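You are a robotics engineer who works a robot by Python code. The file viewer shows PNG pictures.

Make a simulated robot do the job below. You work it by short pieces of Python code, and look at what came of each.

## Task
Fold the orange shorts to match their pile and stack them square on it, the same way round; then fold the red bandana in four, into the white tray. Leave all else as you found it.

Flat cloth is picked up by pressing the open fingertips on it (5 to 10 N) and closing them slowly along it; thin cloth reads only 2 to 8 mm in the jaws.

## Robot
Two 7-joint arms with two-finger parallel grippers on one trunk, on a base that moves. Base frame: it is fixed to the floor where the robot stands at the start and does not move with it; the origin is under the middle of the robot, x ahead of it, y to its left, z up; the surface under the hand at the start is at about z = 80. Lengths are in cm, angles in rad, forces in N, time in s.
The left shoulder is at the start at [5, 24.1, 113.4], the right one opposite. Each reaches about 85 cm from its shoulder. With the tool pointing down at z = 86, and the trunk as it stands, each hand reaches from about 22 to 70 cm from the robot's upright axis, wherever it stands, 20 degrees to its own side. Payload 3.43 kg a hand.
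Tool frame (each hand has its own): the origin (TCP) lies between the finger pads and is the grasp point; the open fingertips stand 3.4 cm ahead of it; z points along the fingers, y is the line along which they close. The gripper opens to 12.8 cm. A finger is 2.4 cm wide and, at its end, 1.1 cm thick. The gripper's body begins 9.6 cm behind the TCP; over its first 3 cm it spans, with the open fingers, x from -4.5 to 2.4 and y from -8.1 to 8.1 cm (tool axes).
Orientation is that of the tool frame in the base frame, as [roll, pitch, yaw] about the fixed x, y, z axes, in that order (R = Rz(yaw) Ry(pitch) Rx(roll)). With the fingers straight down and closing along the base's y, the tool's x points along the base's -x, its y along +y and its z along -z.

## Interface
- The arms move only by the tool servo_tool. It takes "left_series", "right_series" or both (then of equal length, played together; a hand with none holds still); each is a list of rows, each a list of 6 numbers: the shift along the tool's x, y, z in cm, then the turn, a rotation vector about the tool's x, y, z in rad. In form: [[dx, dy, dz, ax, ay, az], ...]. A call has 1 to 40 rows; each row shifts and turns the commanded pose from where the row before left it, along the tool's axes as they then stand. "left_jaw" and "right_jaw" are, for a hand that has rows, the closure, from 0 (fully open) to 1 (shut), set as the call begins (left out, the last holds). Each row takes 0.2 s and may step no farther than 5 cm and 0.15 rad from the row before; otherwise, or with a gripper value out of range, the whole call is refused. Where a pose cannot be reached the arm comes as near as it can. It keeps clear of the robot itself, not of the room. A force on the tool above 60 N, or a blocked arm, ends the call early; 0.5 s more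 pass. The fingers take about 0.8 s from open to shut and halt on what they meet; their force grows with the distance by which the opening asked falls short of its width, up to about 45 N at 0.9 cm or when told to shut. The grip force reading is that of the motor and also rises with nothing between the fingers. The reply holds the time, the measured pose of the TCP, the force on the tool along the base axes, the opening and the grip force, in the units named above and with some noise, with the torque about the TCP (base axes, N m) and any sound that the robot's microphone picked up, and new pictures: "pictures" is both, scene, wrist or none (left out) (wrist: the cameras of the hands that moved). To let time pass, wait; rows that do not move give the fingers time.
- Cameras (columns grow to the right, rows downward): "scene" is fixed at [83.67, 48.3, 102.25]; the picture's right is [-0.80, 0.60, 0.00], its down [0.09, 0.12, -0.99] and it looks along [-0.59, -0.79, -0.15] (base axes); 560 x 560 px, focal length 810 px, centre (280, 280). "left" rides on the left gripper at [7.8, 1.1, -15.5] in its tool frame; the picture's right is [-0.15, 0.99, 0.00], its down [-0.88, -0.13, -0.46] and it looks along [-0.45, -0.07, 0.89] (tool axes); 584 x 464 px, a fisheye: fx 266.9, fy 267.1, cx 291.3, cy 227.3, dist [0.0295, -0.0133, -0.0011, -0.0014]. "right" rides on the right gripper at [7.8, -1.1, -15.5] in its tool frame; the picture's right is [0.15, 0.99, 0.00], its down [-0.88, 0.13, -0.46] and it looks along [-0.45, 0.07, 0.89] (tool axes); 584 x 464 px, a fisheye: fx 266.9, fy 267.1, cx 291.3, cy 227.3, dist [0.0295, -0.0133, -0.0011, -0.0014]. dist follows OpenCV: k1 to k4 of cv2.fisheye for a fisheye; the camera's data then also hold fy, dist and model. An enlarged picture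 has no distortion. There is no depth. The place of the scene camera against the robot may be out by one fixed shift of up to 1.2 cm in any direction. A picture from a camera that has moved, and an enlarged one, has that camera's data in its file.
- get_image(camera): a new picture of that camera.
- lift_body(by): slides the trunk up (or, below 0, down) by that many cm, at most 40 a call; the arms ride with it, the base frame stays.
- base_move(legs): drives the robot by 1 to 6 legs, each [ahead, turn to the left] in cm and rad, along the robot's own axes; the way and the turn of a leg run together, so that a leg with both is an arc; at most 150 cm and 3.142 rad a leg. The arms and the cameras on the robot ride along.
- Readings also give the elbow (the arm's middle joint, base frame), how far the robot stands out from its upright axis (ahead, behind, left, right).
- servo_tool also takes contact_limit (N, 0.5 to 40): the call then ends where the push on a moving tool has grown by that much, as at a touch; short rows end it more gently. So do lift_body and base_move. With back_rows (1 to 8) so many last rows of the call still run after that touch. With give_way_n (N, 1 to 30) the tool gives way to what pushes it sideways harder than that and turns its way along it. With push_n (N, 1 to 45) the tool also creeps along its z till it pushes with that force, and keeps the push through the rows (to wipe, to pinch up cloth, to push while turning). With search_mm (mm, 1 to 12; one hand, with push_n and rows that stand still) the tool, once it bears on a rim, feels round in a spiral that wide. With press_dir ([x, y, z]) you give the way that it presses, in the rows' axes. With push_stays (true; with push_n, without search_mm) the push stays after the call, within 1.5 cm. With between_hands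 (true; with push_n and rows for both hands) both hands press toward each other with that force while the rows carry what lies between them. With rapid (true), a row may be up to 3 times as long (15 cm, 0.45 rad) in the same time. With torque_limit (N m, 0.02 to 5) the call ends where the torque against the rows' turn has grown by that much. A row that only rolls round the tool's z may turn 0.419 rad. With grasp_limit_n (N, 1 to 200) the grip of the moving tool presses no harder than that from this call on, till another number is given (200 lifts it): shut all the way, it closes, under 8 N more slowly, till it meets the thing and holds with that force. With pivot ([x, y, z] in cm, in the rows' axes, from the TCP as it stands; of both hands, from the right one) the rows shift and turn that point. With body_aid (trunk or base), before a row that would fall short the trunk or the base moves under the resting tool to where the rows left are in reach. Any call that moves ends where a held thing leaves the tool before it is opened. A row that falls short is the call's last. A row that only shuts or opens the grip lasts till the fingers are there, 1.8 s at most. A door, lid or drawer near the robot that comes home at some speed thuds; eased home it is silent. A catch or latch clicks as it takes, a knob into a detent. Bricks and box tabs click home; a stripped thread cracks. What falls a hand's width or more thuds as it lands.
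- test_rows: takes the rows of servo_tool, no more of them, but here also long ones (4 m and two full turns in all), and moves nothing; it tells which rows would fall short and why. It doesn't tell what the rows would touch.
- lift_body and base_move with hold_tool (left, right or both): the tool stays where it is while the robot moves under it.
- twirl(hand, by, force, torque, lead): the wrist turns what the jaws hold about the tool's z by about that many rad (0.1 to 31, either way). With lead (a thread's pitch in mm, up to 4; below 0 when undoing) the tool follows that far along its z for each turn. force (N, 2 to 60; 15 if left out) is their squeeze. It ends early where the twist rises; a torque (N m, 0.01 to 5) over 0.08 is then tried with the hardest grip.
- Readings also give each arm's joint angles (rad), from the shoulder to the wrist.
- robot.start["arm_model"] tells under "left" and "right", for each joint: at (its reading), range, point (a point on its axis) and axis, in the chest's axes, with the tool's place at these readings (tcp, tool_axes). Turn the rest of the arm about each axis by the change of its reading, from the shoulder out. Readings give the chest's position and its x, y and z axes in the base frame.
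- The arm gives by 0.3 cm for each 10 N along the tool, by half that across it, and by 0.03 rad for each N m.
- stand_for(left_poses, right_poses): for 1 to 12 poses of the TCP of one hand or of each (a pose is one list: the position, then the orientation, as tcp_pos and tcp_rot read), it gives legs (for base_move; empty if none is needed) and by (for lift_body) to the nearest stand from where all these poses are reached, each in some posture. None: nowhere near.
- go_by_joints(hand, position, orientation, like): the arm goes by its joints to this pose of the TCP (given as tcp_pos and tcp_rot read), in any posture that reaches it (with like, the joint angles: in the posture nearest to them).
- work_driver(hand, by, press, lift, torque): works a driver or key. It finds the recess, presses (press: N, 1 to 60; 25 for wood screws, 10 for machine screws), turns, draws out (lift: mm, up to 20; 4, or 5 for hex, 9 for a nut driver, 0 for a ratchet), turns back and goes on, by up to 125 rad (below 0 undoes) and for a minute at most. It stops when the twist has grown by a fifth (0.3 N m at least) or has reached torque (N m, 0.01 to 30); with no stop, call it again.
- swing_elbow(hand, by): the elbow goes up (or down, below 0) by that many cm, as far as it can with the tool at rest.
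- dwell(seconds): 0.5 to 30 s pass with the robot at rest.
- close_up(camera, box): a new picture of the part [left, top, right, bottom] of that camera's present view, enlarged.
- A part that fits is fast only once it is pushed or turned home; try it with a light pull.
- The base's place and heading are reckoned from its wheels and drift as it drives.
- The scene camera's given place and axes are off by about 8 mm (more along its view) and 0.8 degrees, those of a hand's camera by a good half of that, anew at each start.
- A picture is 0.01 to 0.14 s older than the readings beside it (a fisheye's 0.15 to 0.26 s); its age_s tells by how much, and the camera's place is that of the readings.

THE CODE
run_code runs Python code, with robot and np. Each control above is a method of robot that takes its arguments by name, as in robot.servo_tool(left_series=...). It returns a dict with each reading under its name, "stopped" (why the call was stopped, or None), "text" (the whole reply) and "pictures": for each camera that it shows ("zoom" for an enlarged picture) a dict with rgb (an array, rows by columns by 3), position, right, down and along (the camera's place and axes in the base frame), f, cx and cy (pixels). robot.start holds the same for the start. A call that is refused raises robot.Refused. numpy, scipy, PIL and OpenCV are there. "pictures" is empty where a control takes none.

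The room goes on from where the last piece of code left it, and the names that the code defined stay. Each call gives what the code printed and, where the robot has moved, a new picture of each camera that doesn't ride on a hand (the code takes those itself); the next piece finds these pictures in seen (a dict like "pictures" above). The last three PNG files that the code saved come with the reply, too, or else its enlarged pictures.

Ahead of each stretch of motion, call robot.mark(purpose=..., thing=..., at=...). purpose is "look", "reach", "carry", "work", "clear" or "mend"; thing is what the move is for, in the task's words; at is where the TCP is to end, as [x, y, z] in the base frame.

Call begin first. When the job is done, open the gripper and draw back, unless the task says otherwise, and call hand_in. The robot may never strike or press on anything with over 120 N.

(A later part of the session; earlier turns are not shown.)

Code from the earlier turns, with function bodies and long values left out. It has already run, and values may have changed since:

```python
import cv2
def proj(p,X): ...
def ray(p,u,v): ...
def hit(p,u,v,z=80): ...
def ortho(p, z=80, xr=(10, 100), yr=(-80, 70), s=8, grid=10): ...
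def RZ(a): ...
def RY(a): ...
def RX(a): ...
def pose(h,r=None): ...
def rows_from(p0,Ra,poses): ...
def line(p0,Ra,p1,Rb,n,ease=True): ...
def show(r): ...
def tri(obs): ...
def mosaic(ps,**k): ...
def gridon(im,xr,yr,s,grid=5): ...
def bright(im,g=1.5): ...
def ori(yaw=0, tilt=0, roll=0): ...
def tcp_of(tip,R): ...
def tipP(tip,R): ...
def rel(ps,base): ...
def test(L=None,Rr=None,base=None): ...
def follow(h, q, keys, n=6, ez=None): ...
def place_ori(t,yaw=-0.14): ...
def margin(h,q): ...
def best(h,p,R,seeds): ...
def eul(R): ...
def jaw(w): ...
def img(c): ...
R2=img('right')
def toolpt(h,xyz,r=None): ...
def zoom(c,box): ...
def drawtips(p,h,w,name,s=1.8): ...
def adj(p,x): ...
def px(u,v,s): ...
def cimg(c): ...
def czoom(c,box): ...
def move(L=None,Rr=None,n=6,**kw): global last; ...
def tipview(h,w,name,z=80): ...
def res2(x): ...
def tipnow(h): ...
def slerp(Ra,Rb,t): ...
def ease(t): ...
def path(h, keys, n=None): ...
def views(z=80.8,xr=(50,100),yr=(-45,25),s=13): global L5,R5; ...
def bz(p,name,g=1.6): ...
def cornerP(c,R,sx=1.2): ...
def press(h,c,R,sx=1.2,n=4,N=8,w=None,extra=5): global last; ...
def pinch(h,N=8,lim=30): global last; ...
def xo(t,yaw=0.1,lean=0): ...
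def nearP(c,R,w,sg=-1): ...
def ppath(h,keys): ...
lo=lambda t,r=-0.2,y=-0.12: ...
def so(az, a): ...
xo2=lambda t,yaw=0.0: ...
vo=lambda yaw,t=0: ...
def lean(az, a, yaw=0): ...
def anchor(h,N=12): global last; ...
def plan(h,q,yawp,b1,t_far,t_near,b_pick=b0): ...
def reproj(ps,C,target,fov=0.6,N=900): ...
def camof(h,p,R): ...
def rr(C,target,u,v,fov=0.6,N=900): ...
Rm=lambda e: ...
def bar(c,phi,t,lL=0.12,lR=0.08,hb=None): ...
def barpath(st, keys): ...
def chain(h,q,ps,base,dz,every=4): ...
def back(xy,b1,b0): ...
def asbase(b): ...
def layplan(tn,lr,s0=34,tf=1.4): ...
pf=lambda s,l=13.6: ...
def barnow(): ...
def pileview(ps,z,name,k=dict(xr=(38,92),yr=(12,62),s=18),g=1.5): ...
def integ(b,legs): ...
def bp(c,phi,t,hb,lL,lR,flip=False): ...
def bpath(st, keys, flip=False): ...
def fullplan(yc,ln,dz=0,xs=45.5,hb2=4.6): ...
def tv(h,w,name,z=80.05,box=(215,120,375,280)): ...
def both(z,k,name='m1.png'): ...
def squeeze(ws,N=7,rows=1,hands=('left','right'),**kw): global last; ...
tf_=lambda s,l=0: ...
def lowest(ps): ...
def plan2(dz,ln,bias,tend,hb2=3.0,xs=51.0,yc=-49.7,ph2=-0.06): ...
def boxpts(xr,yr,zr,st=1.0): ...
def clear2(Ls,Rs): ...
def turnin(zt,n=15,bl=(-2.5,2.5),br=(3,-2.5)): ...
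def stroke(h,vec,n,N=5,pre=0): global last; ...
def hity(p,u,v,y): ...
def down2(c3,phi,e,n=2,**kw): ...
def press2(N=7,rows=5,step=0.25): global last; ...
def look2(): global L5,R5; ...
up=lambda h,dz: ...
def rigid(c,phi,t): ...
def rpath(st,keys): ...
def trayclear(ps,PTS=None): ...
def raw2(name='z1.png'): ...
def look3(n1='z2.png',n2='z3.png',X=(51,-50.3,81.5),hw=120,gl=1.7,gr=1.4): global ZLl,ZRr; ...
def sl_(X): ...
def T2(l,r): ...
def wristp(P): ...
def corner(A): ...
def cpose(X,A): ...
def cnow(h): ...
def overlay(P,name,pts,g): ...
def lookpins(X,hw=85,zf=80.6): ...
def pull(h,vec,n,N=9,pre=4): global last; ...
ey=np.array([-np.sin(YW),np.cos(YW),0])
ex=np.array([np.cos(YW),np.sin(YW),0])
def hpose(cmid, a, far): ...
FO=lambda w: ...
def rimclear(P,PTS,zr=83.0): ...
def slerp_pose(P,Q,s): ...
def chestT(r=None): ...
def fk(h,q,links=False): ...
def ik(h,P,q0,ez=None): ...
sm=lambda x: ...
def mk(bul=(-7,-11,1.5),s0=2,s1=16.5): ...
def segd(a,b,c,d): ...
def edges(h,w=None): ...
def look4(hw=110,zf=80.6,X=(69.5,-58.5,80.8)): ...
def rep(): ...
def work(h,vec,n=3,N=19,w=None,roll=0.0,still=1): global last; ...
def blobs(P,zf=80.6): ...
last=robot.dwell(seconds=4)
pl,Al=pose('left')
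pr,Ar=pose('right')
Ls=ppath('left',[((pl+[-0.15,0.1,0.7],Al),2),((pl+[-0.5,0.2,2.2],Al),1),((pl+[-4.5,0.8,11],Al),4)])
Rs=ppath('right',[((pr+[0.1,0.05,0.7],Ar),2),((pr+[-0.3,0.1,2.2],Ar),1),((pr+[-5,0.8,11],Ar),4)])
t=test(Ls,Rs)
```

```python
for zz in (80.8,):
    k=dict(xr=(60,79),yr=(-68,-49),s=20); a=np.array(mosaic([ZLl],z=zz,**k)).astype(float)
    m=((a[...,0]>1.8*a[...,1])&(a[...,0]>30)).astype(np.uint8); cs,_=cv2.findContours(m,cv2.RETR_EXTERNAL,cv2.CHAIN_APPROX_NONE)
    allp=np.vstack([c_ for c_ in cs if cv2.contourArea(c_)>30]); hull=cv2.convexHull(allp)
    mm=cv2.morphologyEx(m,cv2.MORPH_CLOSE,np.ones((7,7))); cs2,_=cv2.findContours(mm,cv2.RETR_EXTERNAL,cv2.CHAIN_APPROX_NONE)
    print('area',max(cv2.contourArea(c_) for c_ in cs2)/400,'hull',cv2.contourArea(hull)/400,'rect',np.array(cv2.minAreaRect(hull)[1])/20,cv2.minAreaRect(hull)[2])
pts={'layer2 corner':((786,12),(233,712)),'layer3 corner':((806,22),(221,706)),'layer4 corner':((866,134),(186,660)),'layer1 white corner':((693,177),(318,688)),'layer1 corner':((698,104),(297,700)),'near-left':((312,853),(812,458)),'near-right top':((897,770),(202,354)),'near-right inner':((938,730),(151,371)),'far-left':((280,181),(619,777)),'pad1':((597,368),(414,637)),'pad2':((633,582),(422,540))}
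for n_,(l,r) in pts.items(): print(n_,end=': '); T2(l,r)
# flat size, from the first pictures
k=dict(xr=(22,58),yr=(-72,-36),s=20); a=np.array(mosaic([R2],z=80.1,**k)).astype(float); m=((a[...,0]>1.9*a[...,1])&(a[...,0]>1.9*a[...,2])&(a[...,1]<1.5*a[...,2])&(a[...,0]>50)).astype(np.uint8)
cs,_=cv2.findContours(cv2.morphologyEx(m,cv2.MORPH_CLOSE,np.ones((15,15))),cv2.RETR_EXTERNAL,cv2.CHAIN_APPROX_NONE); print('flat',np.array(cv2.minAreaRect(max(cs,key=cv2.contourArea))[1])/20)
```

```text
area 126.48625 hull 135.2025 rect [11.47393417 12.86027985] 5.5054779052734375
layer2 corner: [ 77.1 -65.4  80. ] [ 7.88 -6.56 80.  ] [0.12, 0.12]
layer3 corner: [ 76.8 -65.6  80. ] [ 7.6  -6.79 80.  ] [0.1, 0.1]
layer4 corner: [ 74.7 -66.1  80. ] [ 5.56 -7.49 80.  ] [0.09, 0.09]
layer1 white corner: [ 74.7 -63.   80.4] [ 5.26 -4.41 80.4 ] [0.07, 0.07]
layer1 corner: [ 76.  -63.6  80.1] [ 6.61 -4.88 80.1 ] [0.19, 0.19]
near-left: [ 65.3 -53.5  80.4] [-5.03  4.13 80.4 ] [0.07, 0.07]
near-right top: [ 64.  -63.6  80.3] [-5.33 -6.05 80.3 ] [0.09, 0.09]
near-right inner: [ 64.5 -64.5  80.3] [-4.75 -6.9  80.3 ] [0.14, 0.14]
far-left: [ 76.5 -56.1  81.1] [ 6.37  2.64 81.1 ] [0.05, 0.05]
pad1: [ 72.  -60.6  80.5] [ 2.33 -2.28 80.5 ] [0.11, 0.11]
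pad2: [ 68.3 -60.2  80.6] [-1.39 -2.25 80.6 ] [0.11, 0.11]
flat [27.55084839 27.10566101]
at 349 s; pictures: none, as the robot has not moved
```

```python
def hpose2(cmid,a,far,yw):
    A=RZ(yw)@vo(-np.pi if far else 0,a)
    o=min([A@np.array([x,0,3.4]) for x in (-1.12,1.12)],key=lambda v:v[2])
    return (np.array(cmid,float)-o,A)
NEAR=np.array([65.35,-58.68]); FAR=np.array([74.25,-59.6])
gF=hpose2([*FAR,82.6],0.49,True,-0.17); gN=hpose2([*NEAR,82.6],0.85,False,-0.115)
Ls=line(*pose('left'),*gF,5); Rs=line(*pose('right'),*gN,5)
t=test(Ls+[hpose2([FAR[0]+0.8,FAR[1],80.2],0.49,True,-0.17)],Rs+[hpose2([*NEAR,80.2],0.85,False,-0.115)])
print(t[:300],clear2(Ls,Rs),[rimclear(P,FO(8.2)) for P in Rs])
if t.startswith('every'):
    robot.mark(purpose='mend',thing='red bandana: widen it by its four corners',at=[68,-59,84])
    move(Ls,Rs,left_jaw=jaw(7.7),right_jaw=jaw(8.1),grasp_limit_n=200)
    look4()
```

```text
every row is in reach [3.7, 3.5, 3.3, 3.1, 3.0] [6.2, 4.72, 3.74, 3.16, 2.77]
t 350.1 stopped None
left [73.6, -59.5, 86.09] [3.14, -0.492, -0.162] F [0.5, 0.5, 1.0] w 7.74 g 0.2 el [47.4, -32.8, 114.2]
right [63.5, -58.38, 85.64] [-3.14, 0.848, 3.028] F [-0.6, -1.3, 2.4] w 8.23 g 0.0 el [25.6, -73.7, 114.9]
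chest [2.56, -41.21, 113.49] base [2.62, -41.29, -0.482]
far [[74.89, -55.49, 82.56], [73.53, -63.72, 82.57]] near [[65.8, -54.2, 82.55], [64.79, -62.98, 82.56]]
at 350 s; pictures: scene, z2.png, z3.png, m1.png
```

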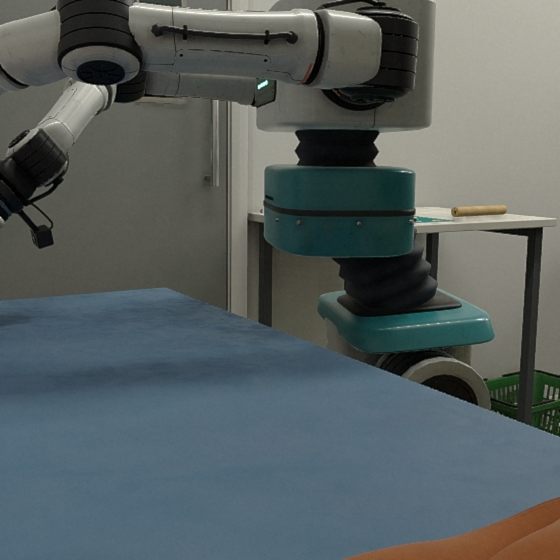

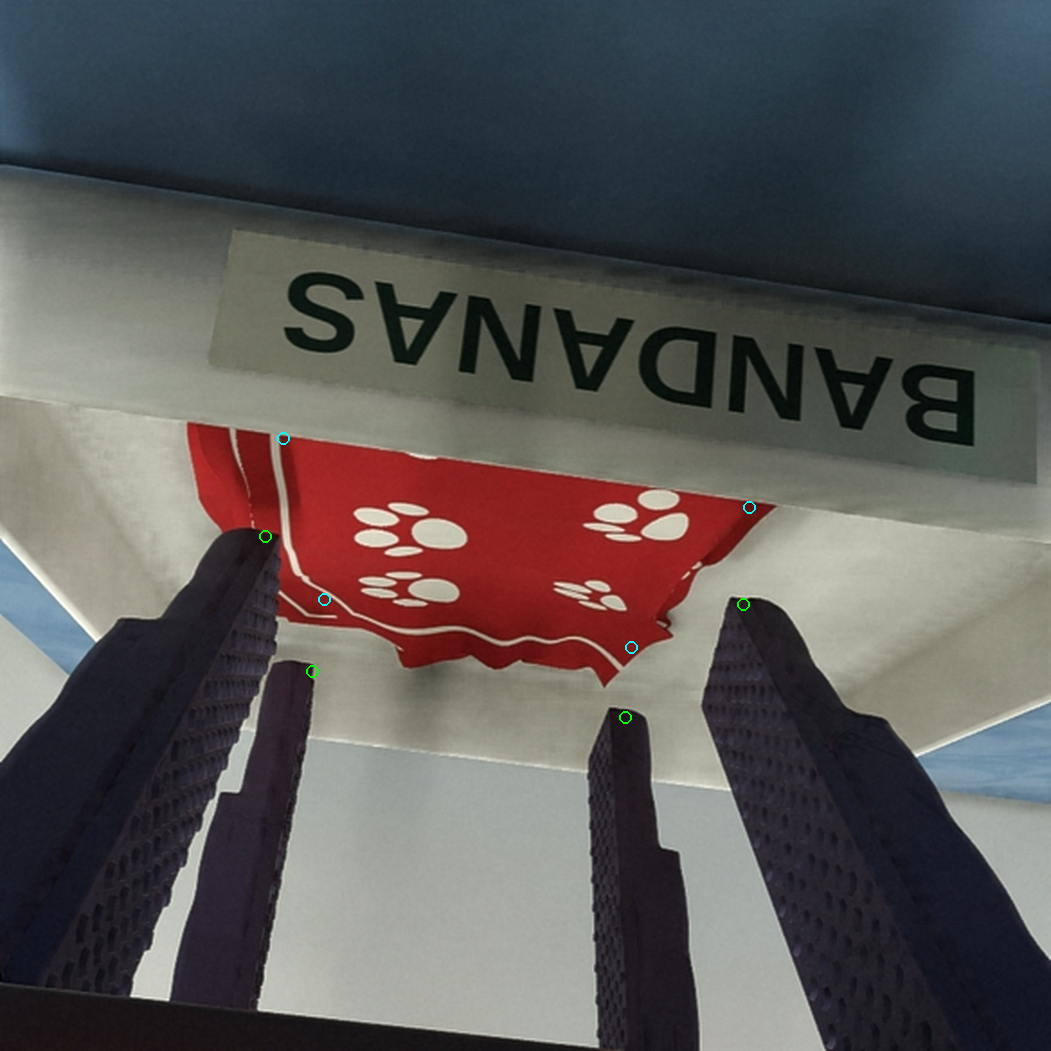

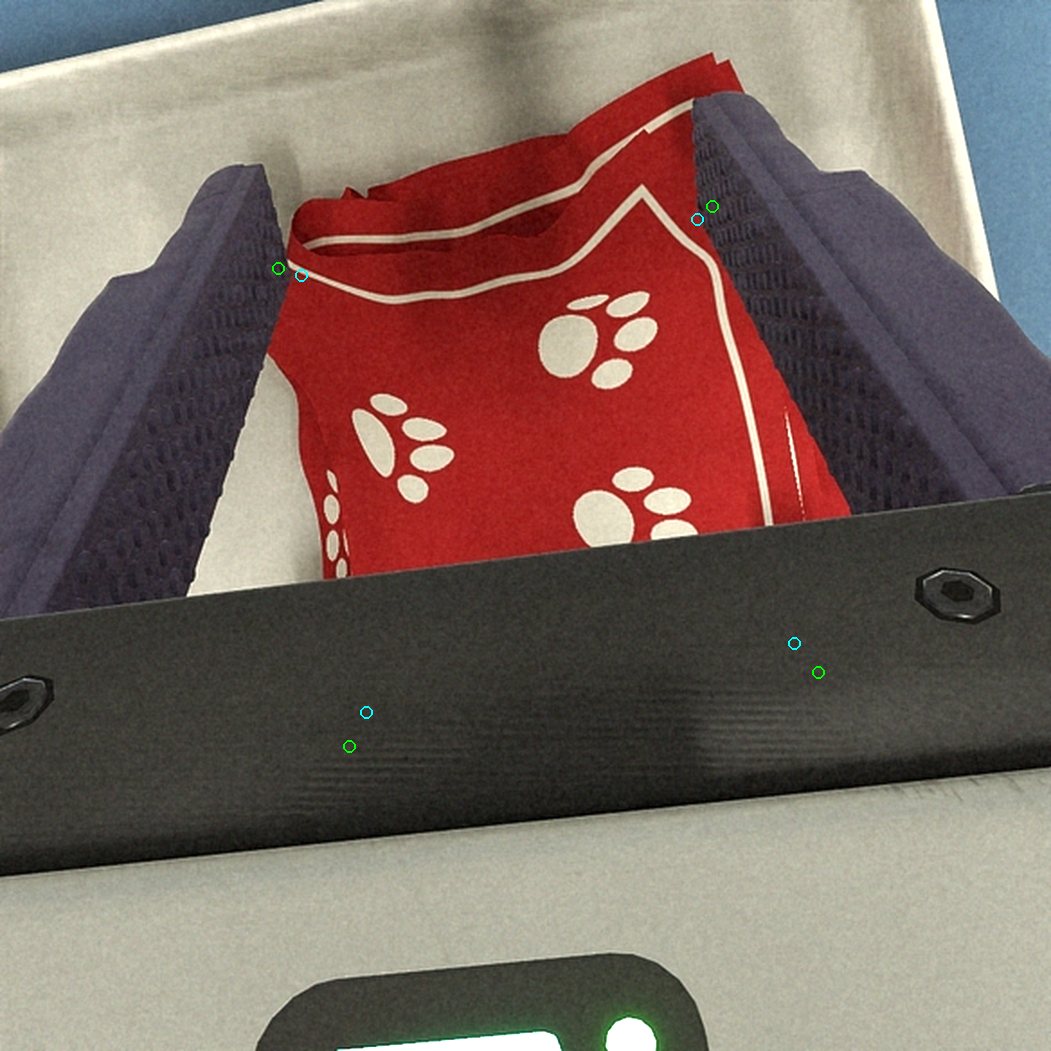

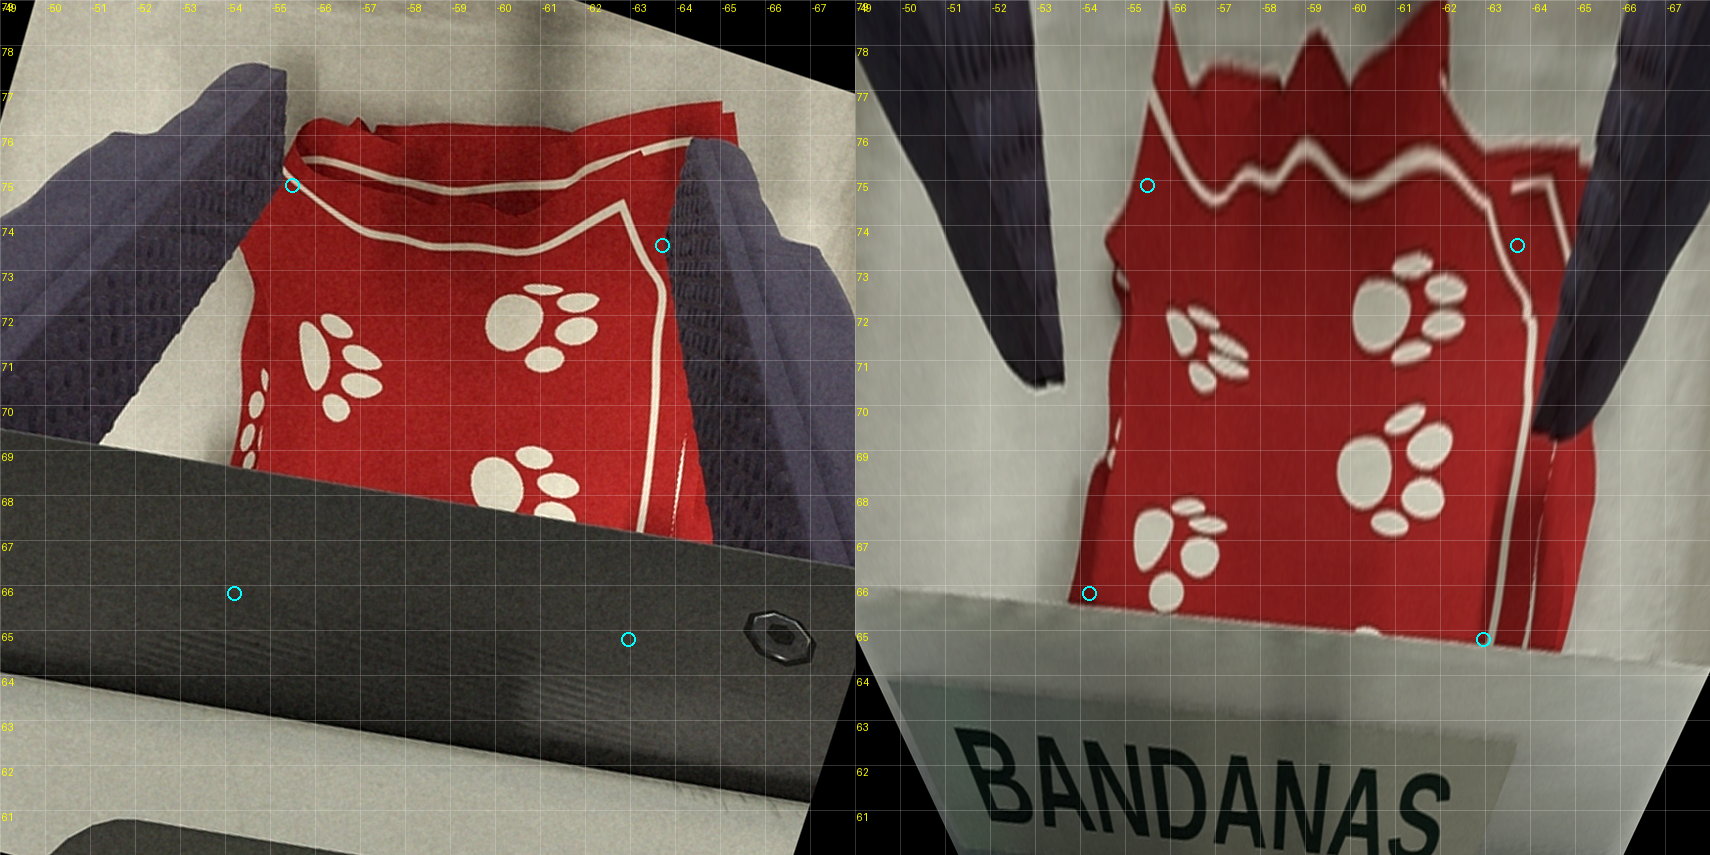

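```python
NEAR=np.array([65.3,-58.8]); FAR=np.array([74.0,-59.68])
gF=hpose2([*FAR,80.9],0.49,True,-0.17); gN=hpose2([*NEAR,80.9],0.85,False,-0.115)
move(line(*pose('left'),*gF,2,False),line(*pose('right'),*gN,2,False),left_jaw=jaw(7.35))
m0={h:np.array(last[h+'_moment']) for h in ('left','right')}; f0={h:np.array(last[h+'_ft_force']) for h in ('left','right')}
anchor('right',25); anchor('left',25); rep(); print(np.round(edges('left'),2),np.round(edges('right'),2))
work('left',0.7*ex,2,N=25)
work('right',0.15*ey,1,N=25,w=8.95)
work('left',0.15*ey,1,N=25,w=8.15)
look4()
```

```text
t 351.4 stopped None
left [73.43, -59.59, 84.45] [3.14, -0.494, -0.171] F [0.5, 0.2, 2.2] w 7.33 g 0.0 el [47.3, -32.9, 113.2]
right [63.53, -58.65, 83.97] [-3.14, 0.848, 3.026] F [0.3, -1.6, 1.8] w 7.93 g 0.0 el [25.6, -73.6, 113.8]
chest [2.56, -41.22, 113.49] base [2.62, -41.29, -0.482]
right anchored [ 66.2  -58.9   81.41] [-5.8, -0.7, 25.8] None
left anchored [ 74.99 -59.89  81.1 ] [-3.3, 3.4, 25.1] None
left F(s,l,z) -4.2 2.7 22.9 roll moment 0.16 w 7.33 g 0.0
right F(s,l,z) -0.9 0.8 20.7 roll moment -0.07 w 7.93 g 0.0
353.9 None []
[[ 74.7  -55.81  80.56]
 [ 73.36 -63.63  80.55]] [[ 65.97 -54.59  80.57]
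 [ 64.99 -63.06  80.53]]
left F(s,l,z) -9.2 1.2 22.2 roll moment 0.17 w 7.33 g 0.0
right F(s,l,z) -0.2 1.0 21.2 roll moment -0.14 w 8.18 g 0.0
355.2 None []
left F(s,l,z) -7.8 1.3 22.8 roll moment 0.16 w 7.33 g 0.1
right F(s,l,z) 1.9 0.2 20.3 roll moment -0.23 w 8.89 g 0.1
356.3 None []
left F(s,l,z) -5.9 -1.9 22.5 roll moment 0.34 w 8.04 g 0.0
right F(s,l,z) 2.0 0.7 21.8 roll moment -0.21 w 8.89 g 0.0
357.1 None []
far [[75.31, -55.69, 80.55], [73.82, -64.2, 80.55]] near [[66.26, -54.16, 80.57], [65.13, -63.58, 80.54]]
at 357 s; pictures: scene, z2.png, z3.png, m1.png
```

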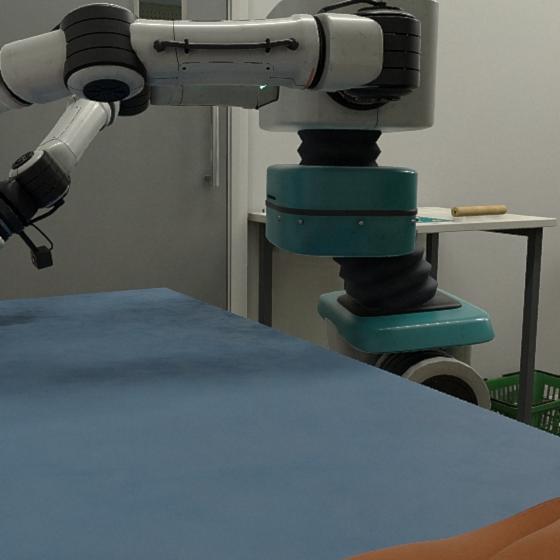

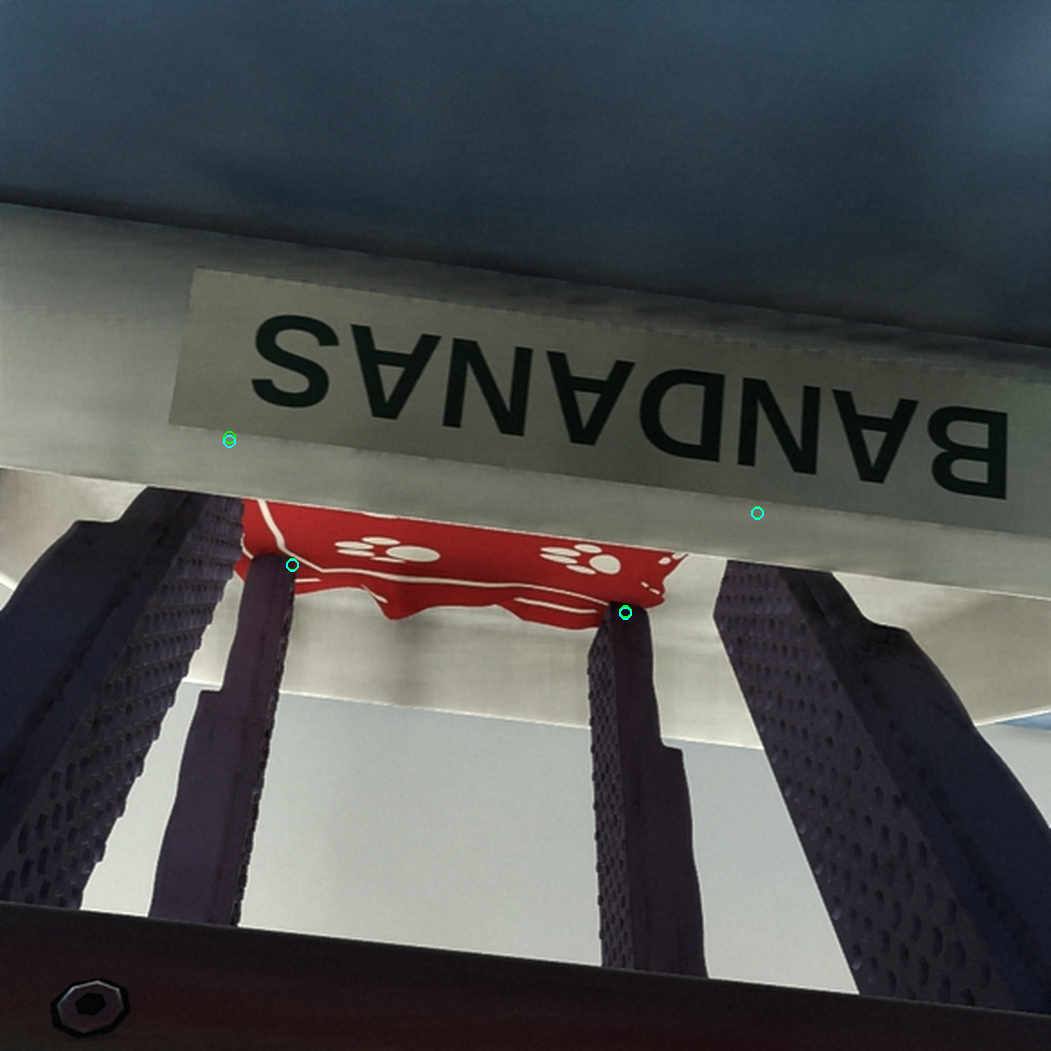

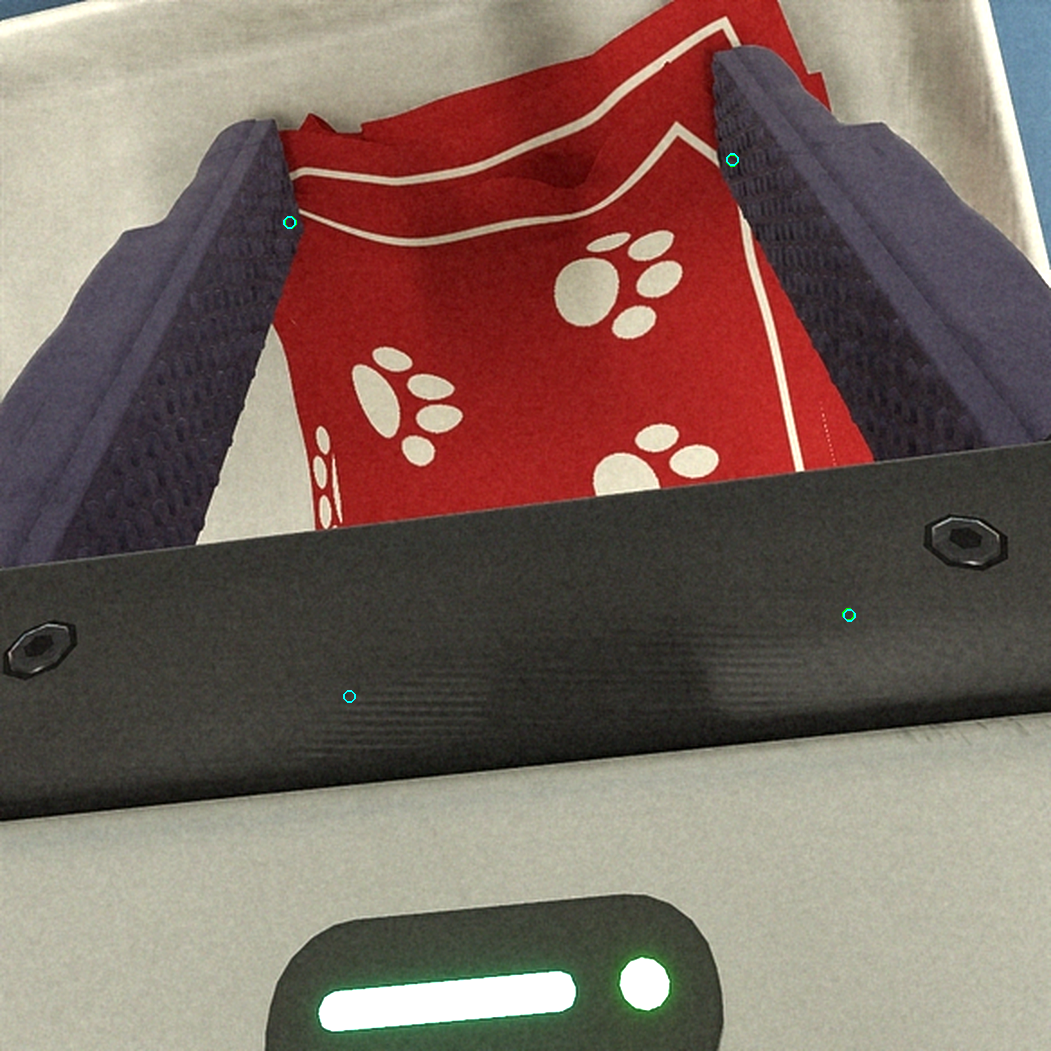

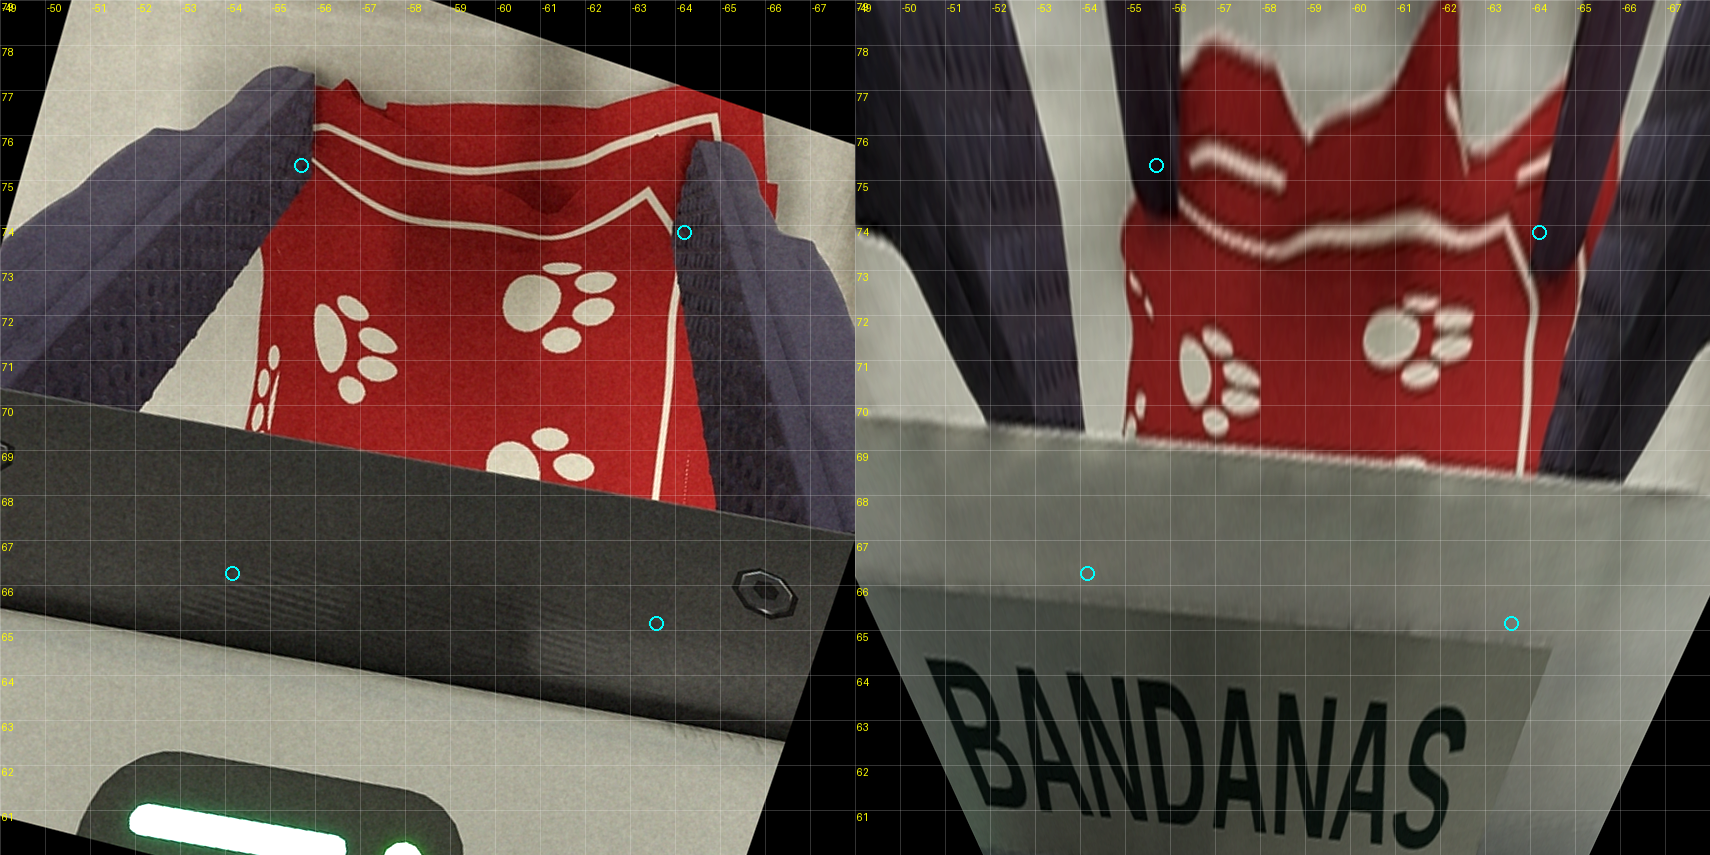

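```python
work('left',0.3*ey+0.55*ex,2,N=26,w=9.15,roll=0.004)
work('right',0.1*ey-0.25*ex,1,N=26,w=9.3,roll=-0.004)
look4(X=(71.5,-59.5,80.8),hw=120); print(blobs(ZLl))
```

```text
left F(s,l,z) -12.0 -2.7 23.5 roll moment 0.28 w 9.07 g 0.1
right F(s,l,z) 4.5 1.1 21.6 roll moment -0.18 w 8.88 g 0.1
358.2 None []
left F(s,l,z) -11.7 -2.1 23.4 roll moment 0.21 w 9.07 g 0.1
right F(s,l,z) 6.6 -0.0 23.2 roll moment -0.08 w 9.16 g 0.0
359.1 None []
far [[75.74, -55.11, 80.56], [74.06, -64.63, 80.54]] near [[66.34, -54.01, 80.57], [65.14, -63.69, 80.53]]
[(np.float64(72.62), np.float64(-60.73), np.float64(1.3)), (np.float64(71.72), np.float64(-56.2), np.float64(0.96)), (np.float64(72.36), np.float64(-62.14), np.float64(0.47)), (np.float64(71.06), np.float64(-57.23), np.float64(0.45)), (np.float64(71.8), np.float64(-57.28), np.float64(0.42)), (np.float64(71.77), np.float64(-61.4), np.float64(0.41)), (np.float64(69.45), np.float64(-61.13), np.float64(0.39))]
at 359 s; pictures: scene, z2.png, z3.png, m1.png
```

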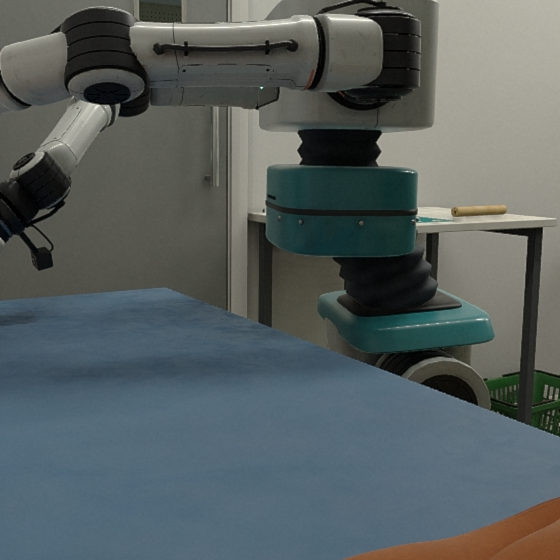

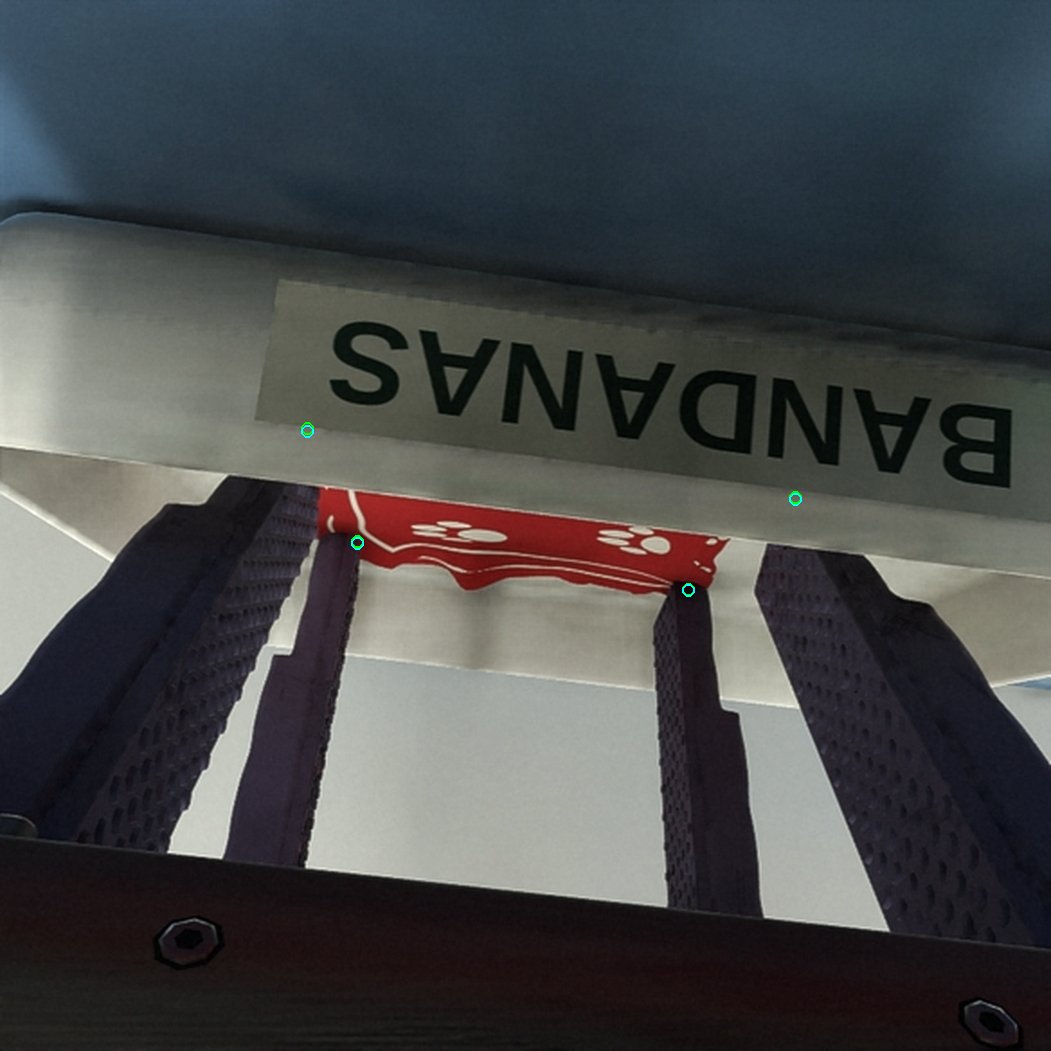

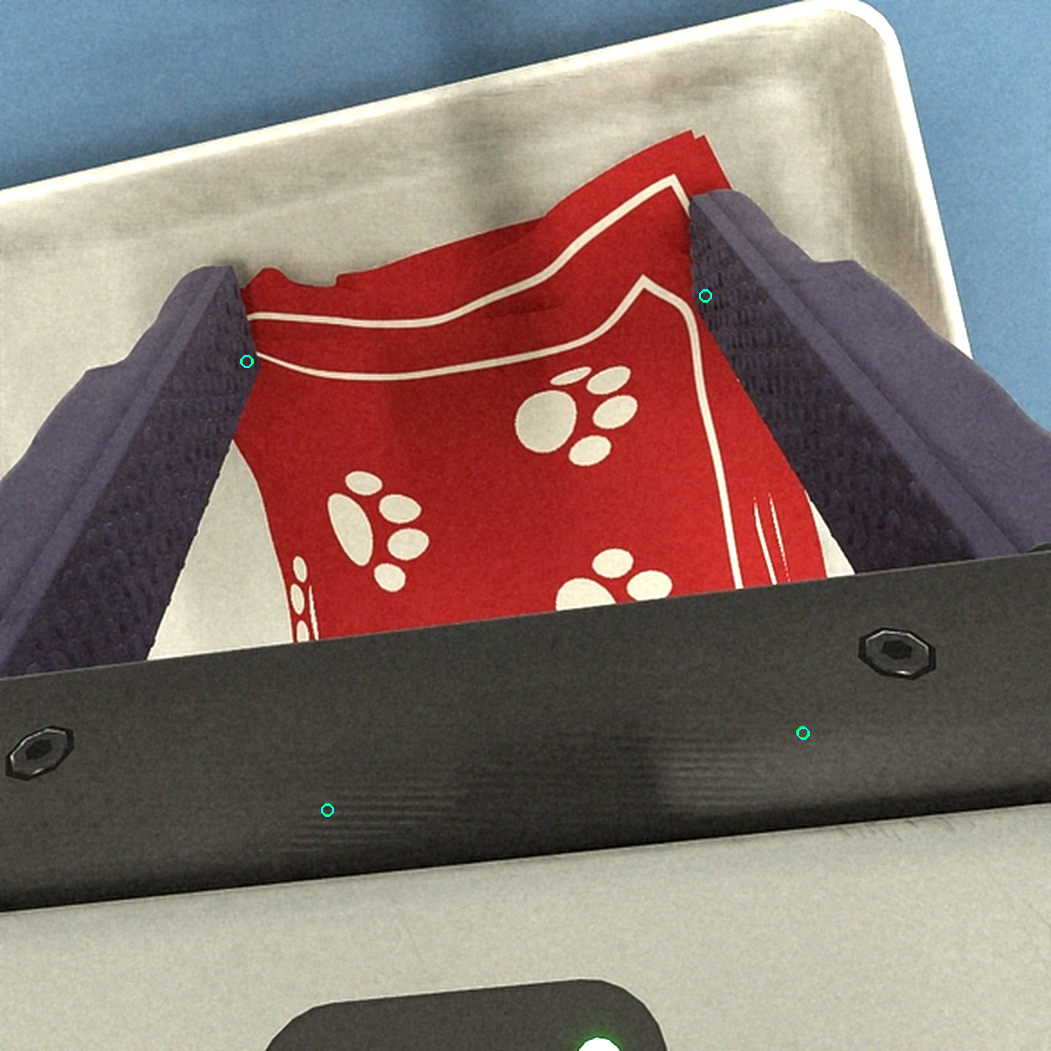

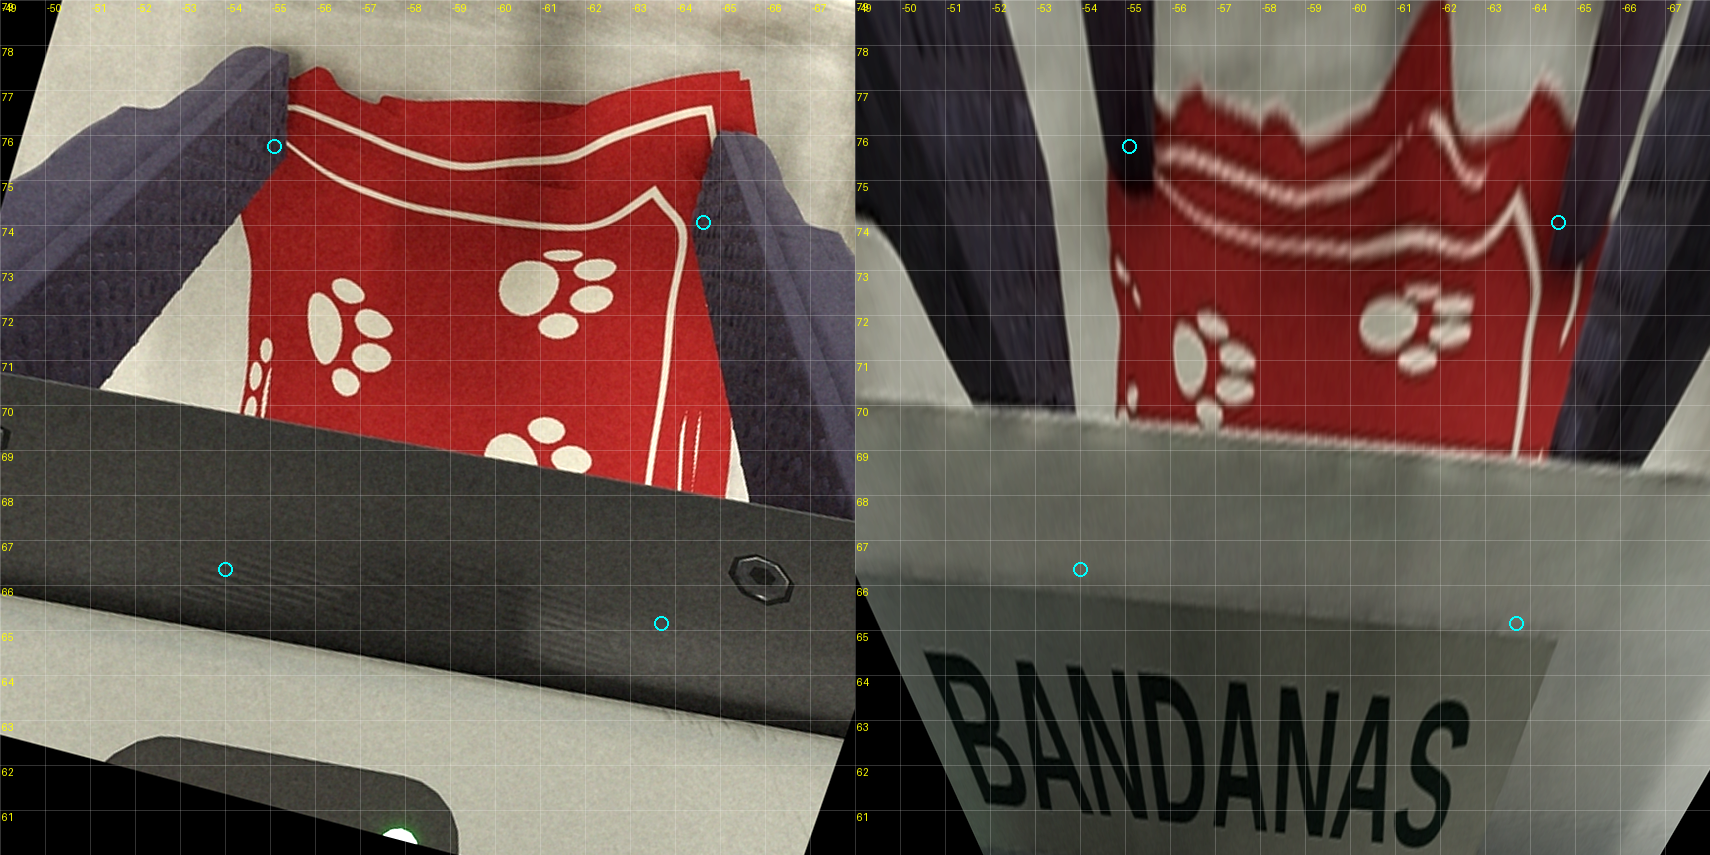

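```python
pl,Al=pose('left');pr,Ar=pose('right')
Ls=ppath('left',[((pl+[-0.2,0.0,0.9],Al),2),((pl+[-0.6,0.1,2.4],Al),1),((pl+[-5.5,0.8,11.5],Al),4)])
Rs=ppath('right',[((pr+[0.05,0.0,0.9],Ar),2),((pr+[-0.3,0.1,2.4],Ar),1),((pr+[-5,0.6,11.5],Ar),4)])
t=test(Ls,Rs);print(t[:200],clear2(Ls,Rs))
def measure(P=None,zz=80.8):
    P=P or ZLl
    k=dict(xr=(60,80),yr=(-69,-49),s=20); a=np.array(mosaic([P],z=zz,**k)).astype(float)
    m=((a[...,0]>1.8*a[...,1])&(a[...,0]>30)).astype(np.uint8); cs,_=cv2.findContours(m,cv2.RETR_EXTERNAL,cv2.CHAIN_APPROX_NONE)
    hull=cv2.convexHull(np.vstack([c_ for c_ in cs if cv2.contourArea(c_)>30]))
    cs2,_=cv2.findContours(cv2.morphologyEx(m,cv2.MORPH_CLOSE,np.ones((7,7))),cv2.RETR_EXTERNAL,cv2.CHAIN_APPROX_NONE)
    print('area',max(cv2.contourArea(c_) for c_ in cs2)/400,'hull',cv2.contourArea(hull)/400,'rect',np.array(cv2.minAreaRect(hull)[1])/20,cv2.minAreaRect(hull)[2])
if t.startswith('every'):
    robot.mark(purpose='clear',thing='red bandana',at=[64,-58.5,95.5])
    move(Ls,Rs)
    look4(hw=80,X=(70.5,-59.5,80.8)); measure()
```

```text
every row is in reach [3.6, 3.5, 3.4, 3.4, 3.3, 3.3, 3.2]
t 361.0 stopped None
left [69.42, -58.55, 93.78] [-3.136, -0.492, -0.175] F [-0.7, 1.0, 0.5] w 9.13 g 0.1 el [47.9, -29.0, 119.5]
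right [58.89, -57.8, 93.39] [-3.14, 0.85, 3.025] F [-1.1, -1.7, 0.5] w 9.29 g 0.0 el [23.5, -76.6, 121.2]
chest [2.58, -41.23, 113.54] base [2.62, -41.29, -0.482]
far [[70.87, -53.85, 90.28], [69.2, -63.43, 90.23]] near [[61.27, -53.11, 90.3], [60.11, -62.93, 90.31]]
area 129.45 hull 141.68 rect [11.57473984 13.09229279] 5.606165409088135
at 361 s; pictures: scene, z2.png, z3.png, m1.png
```

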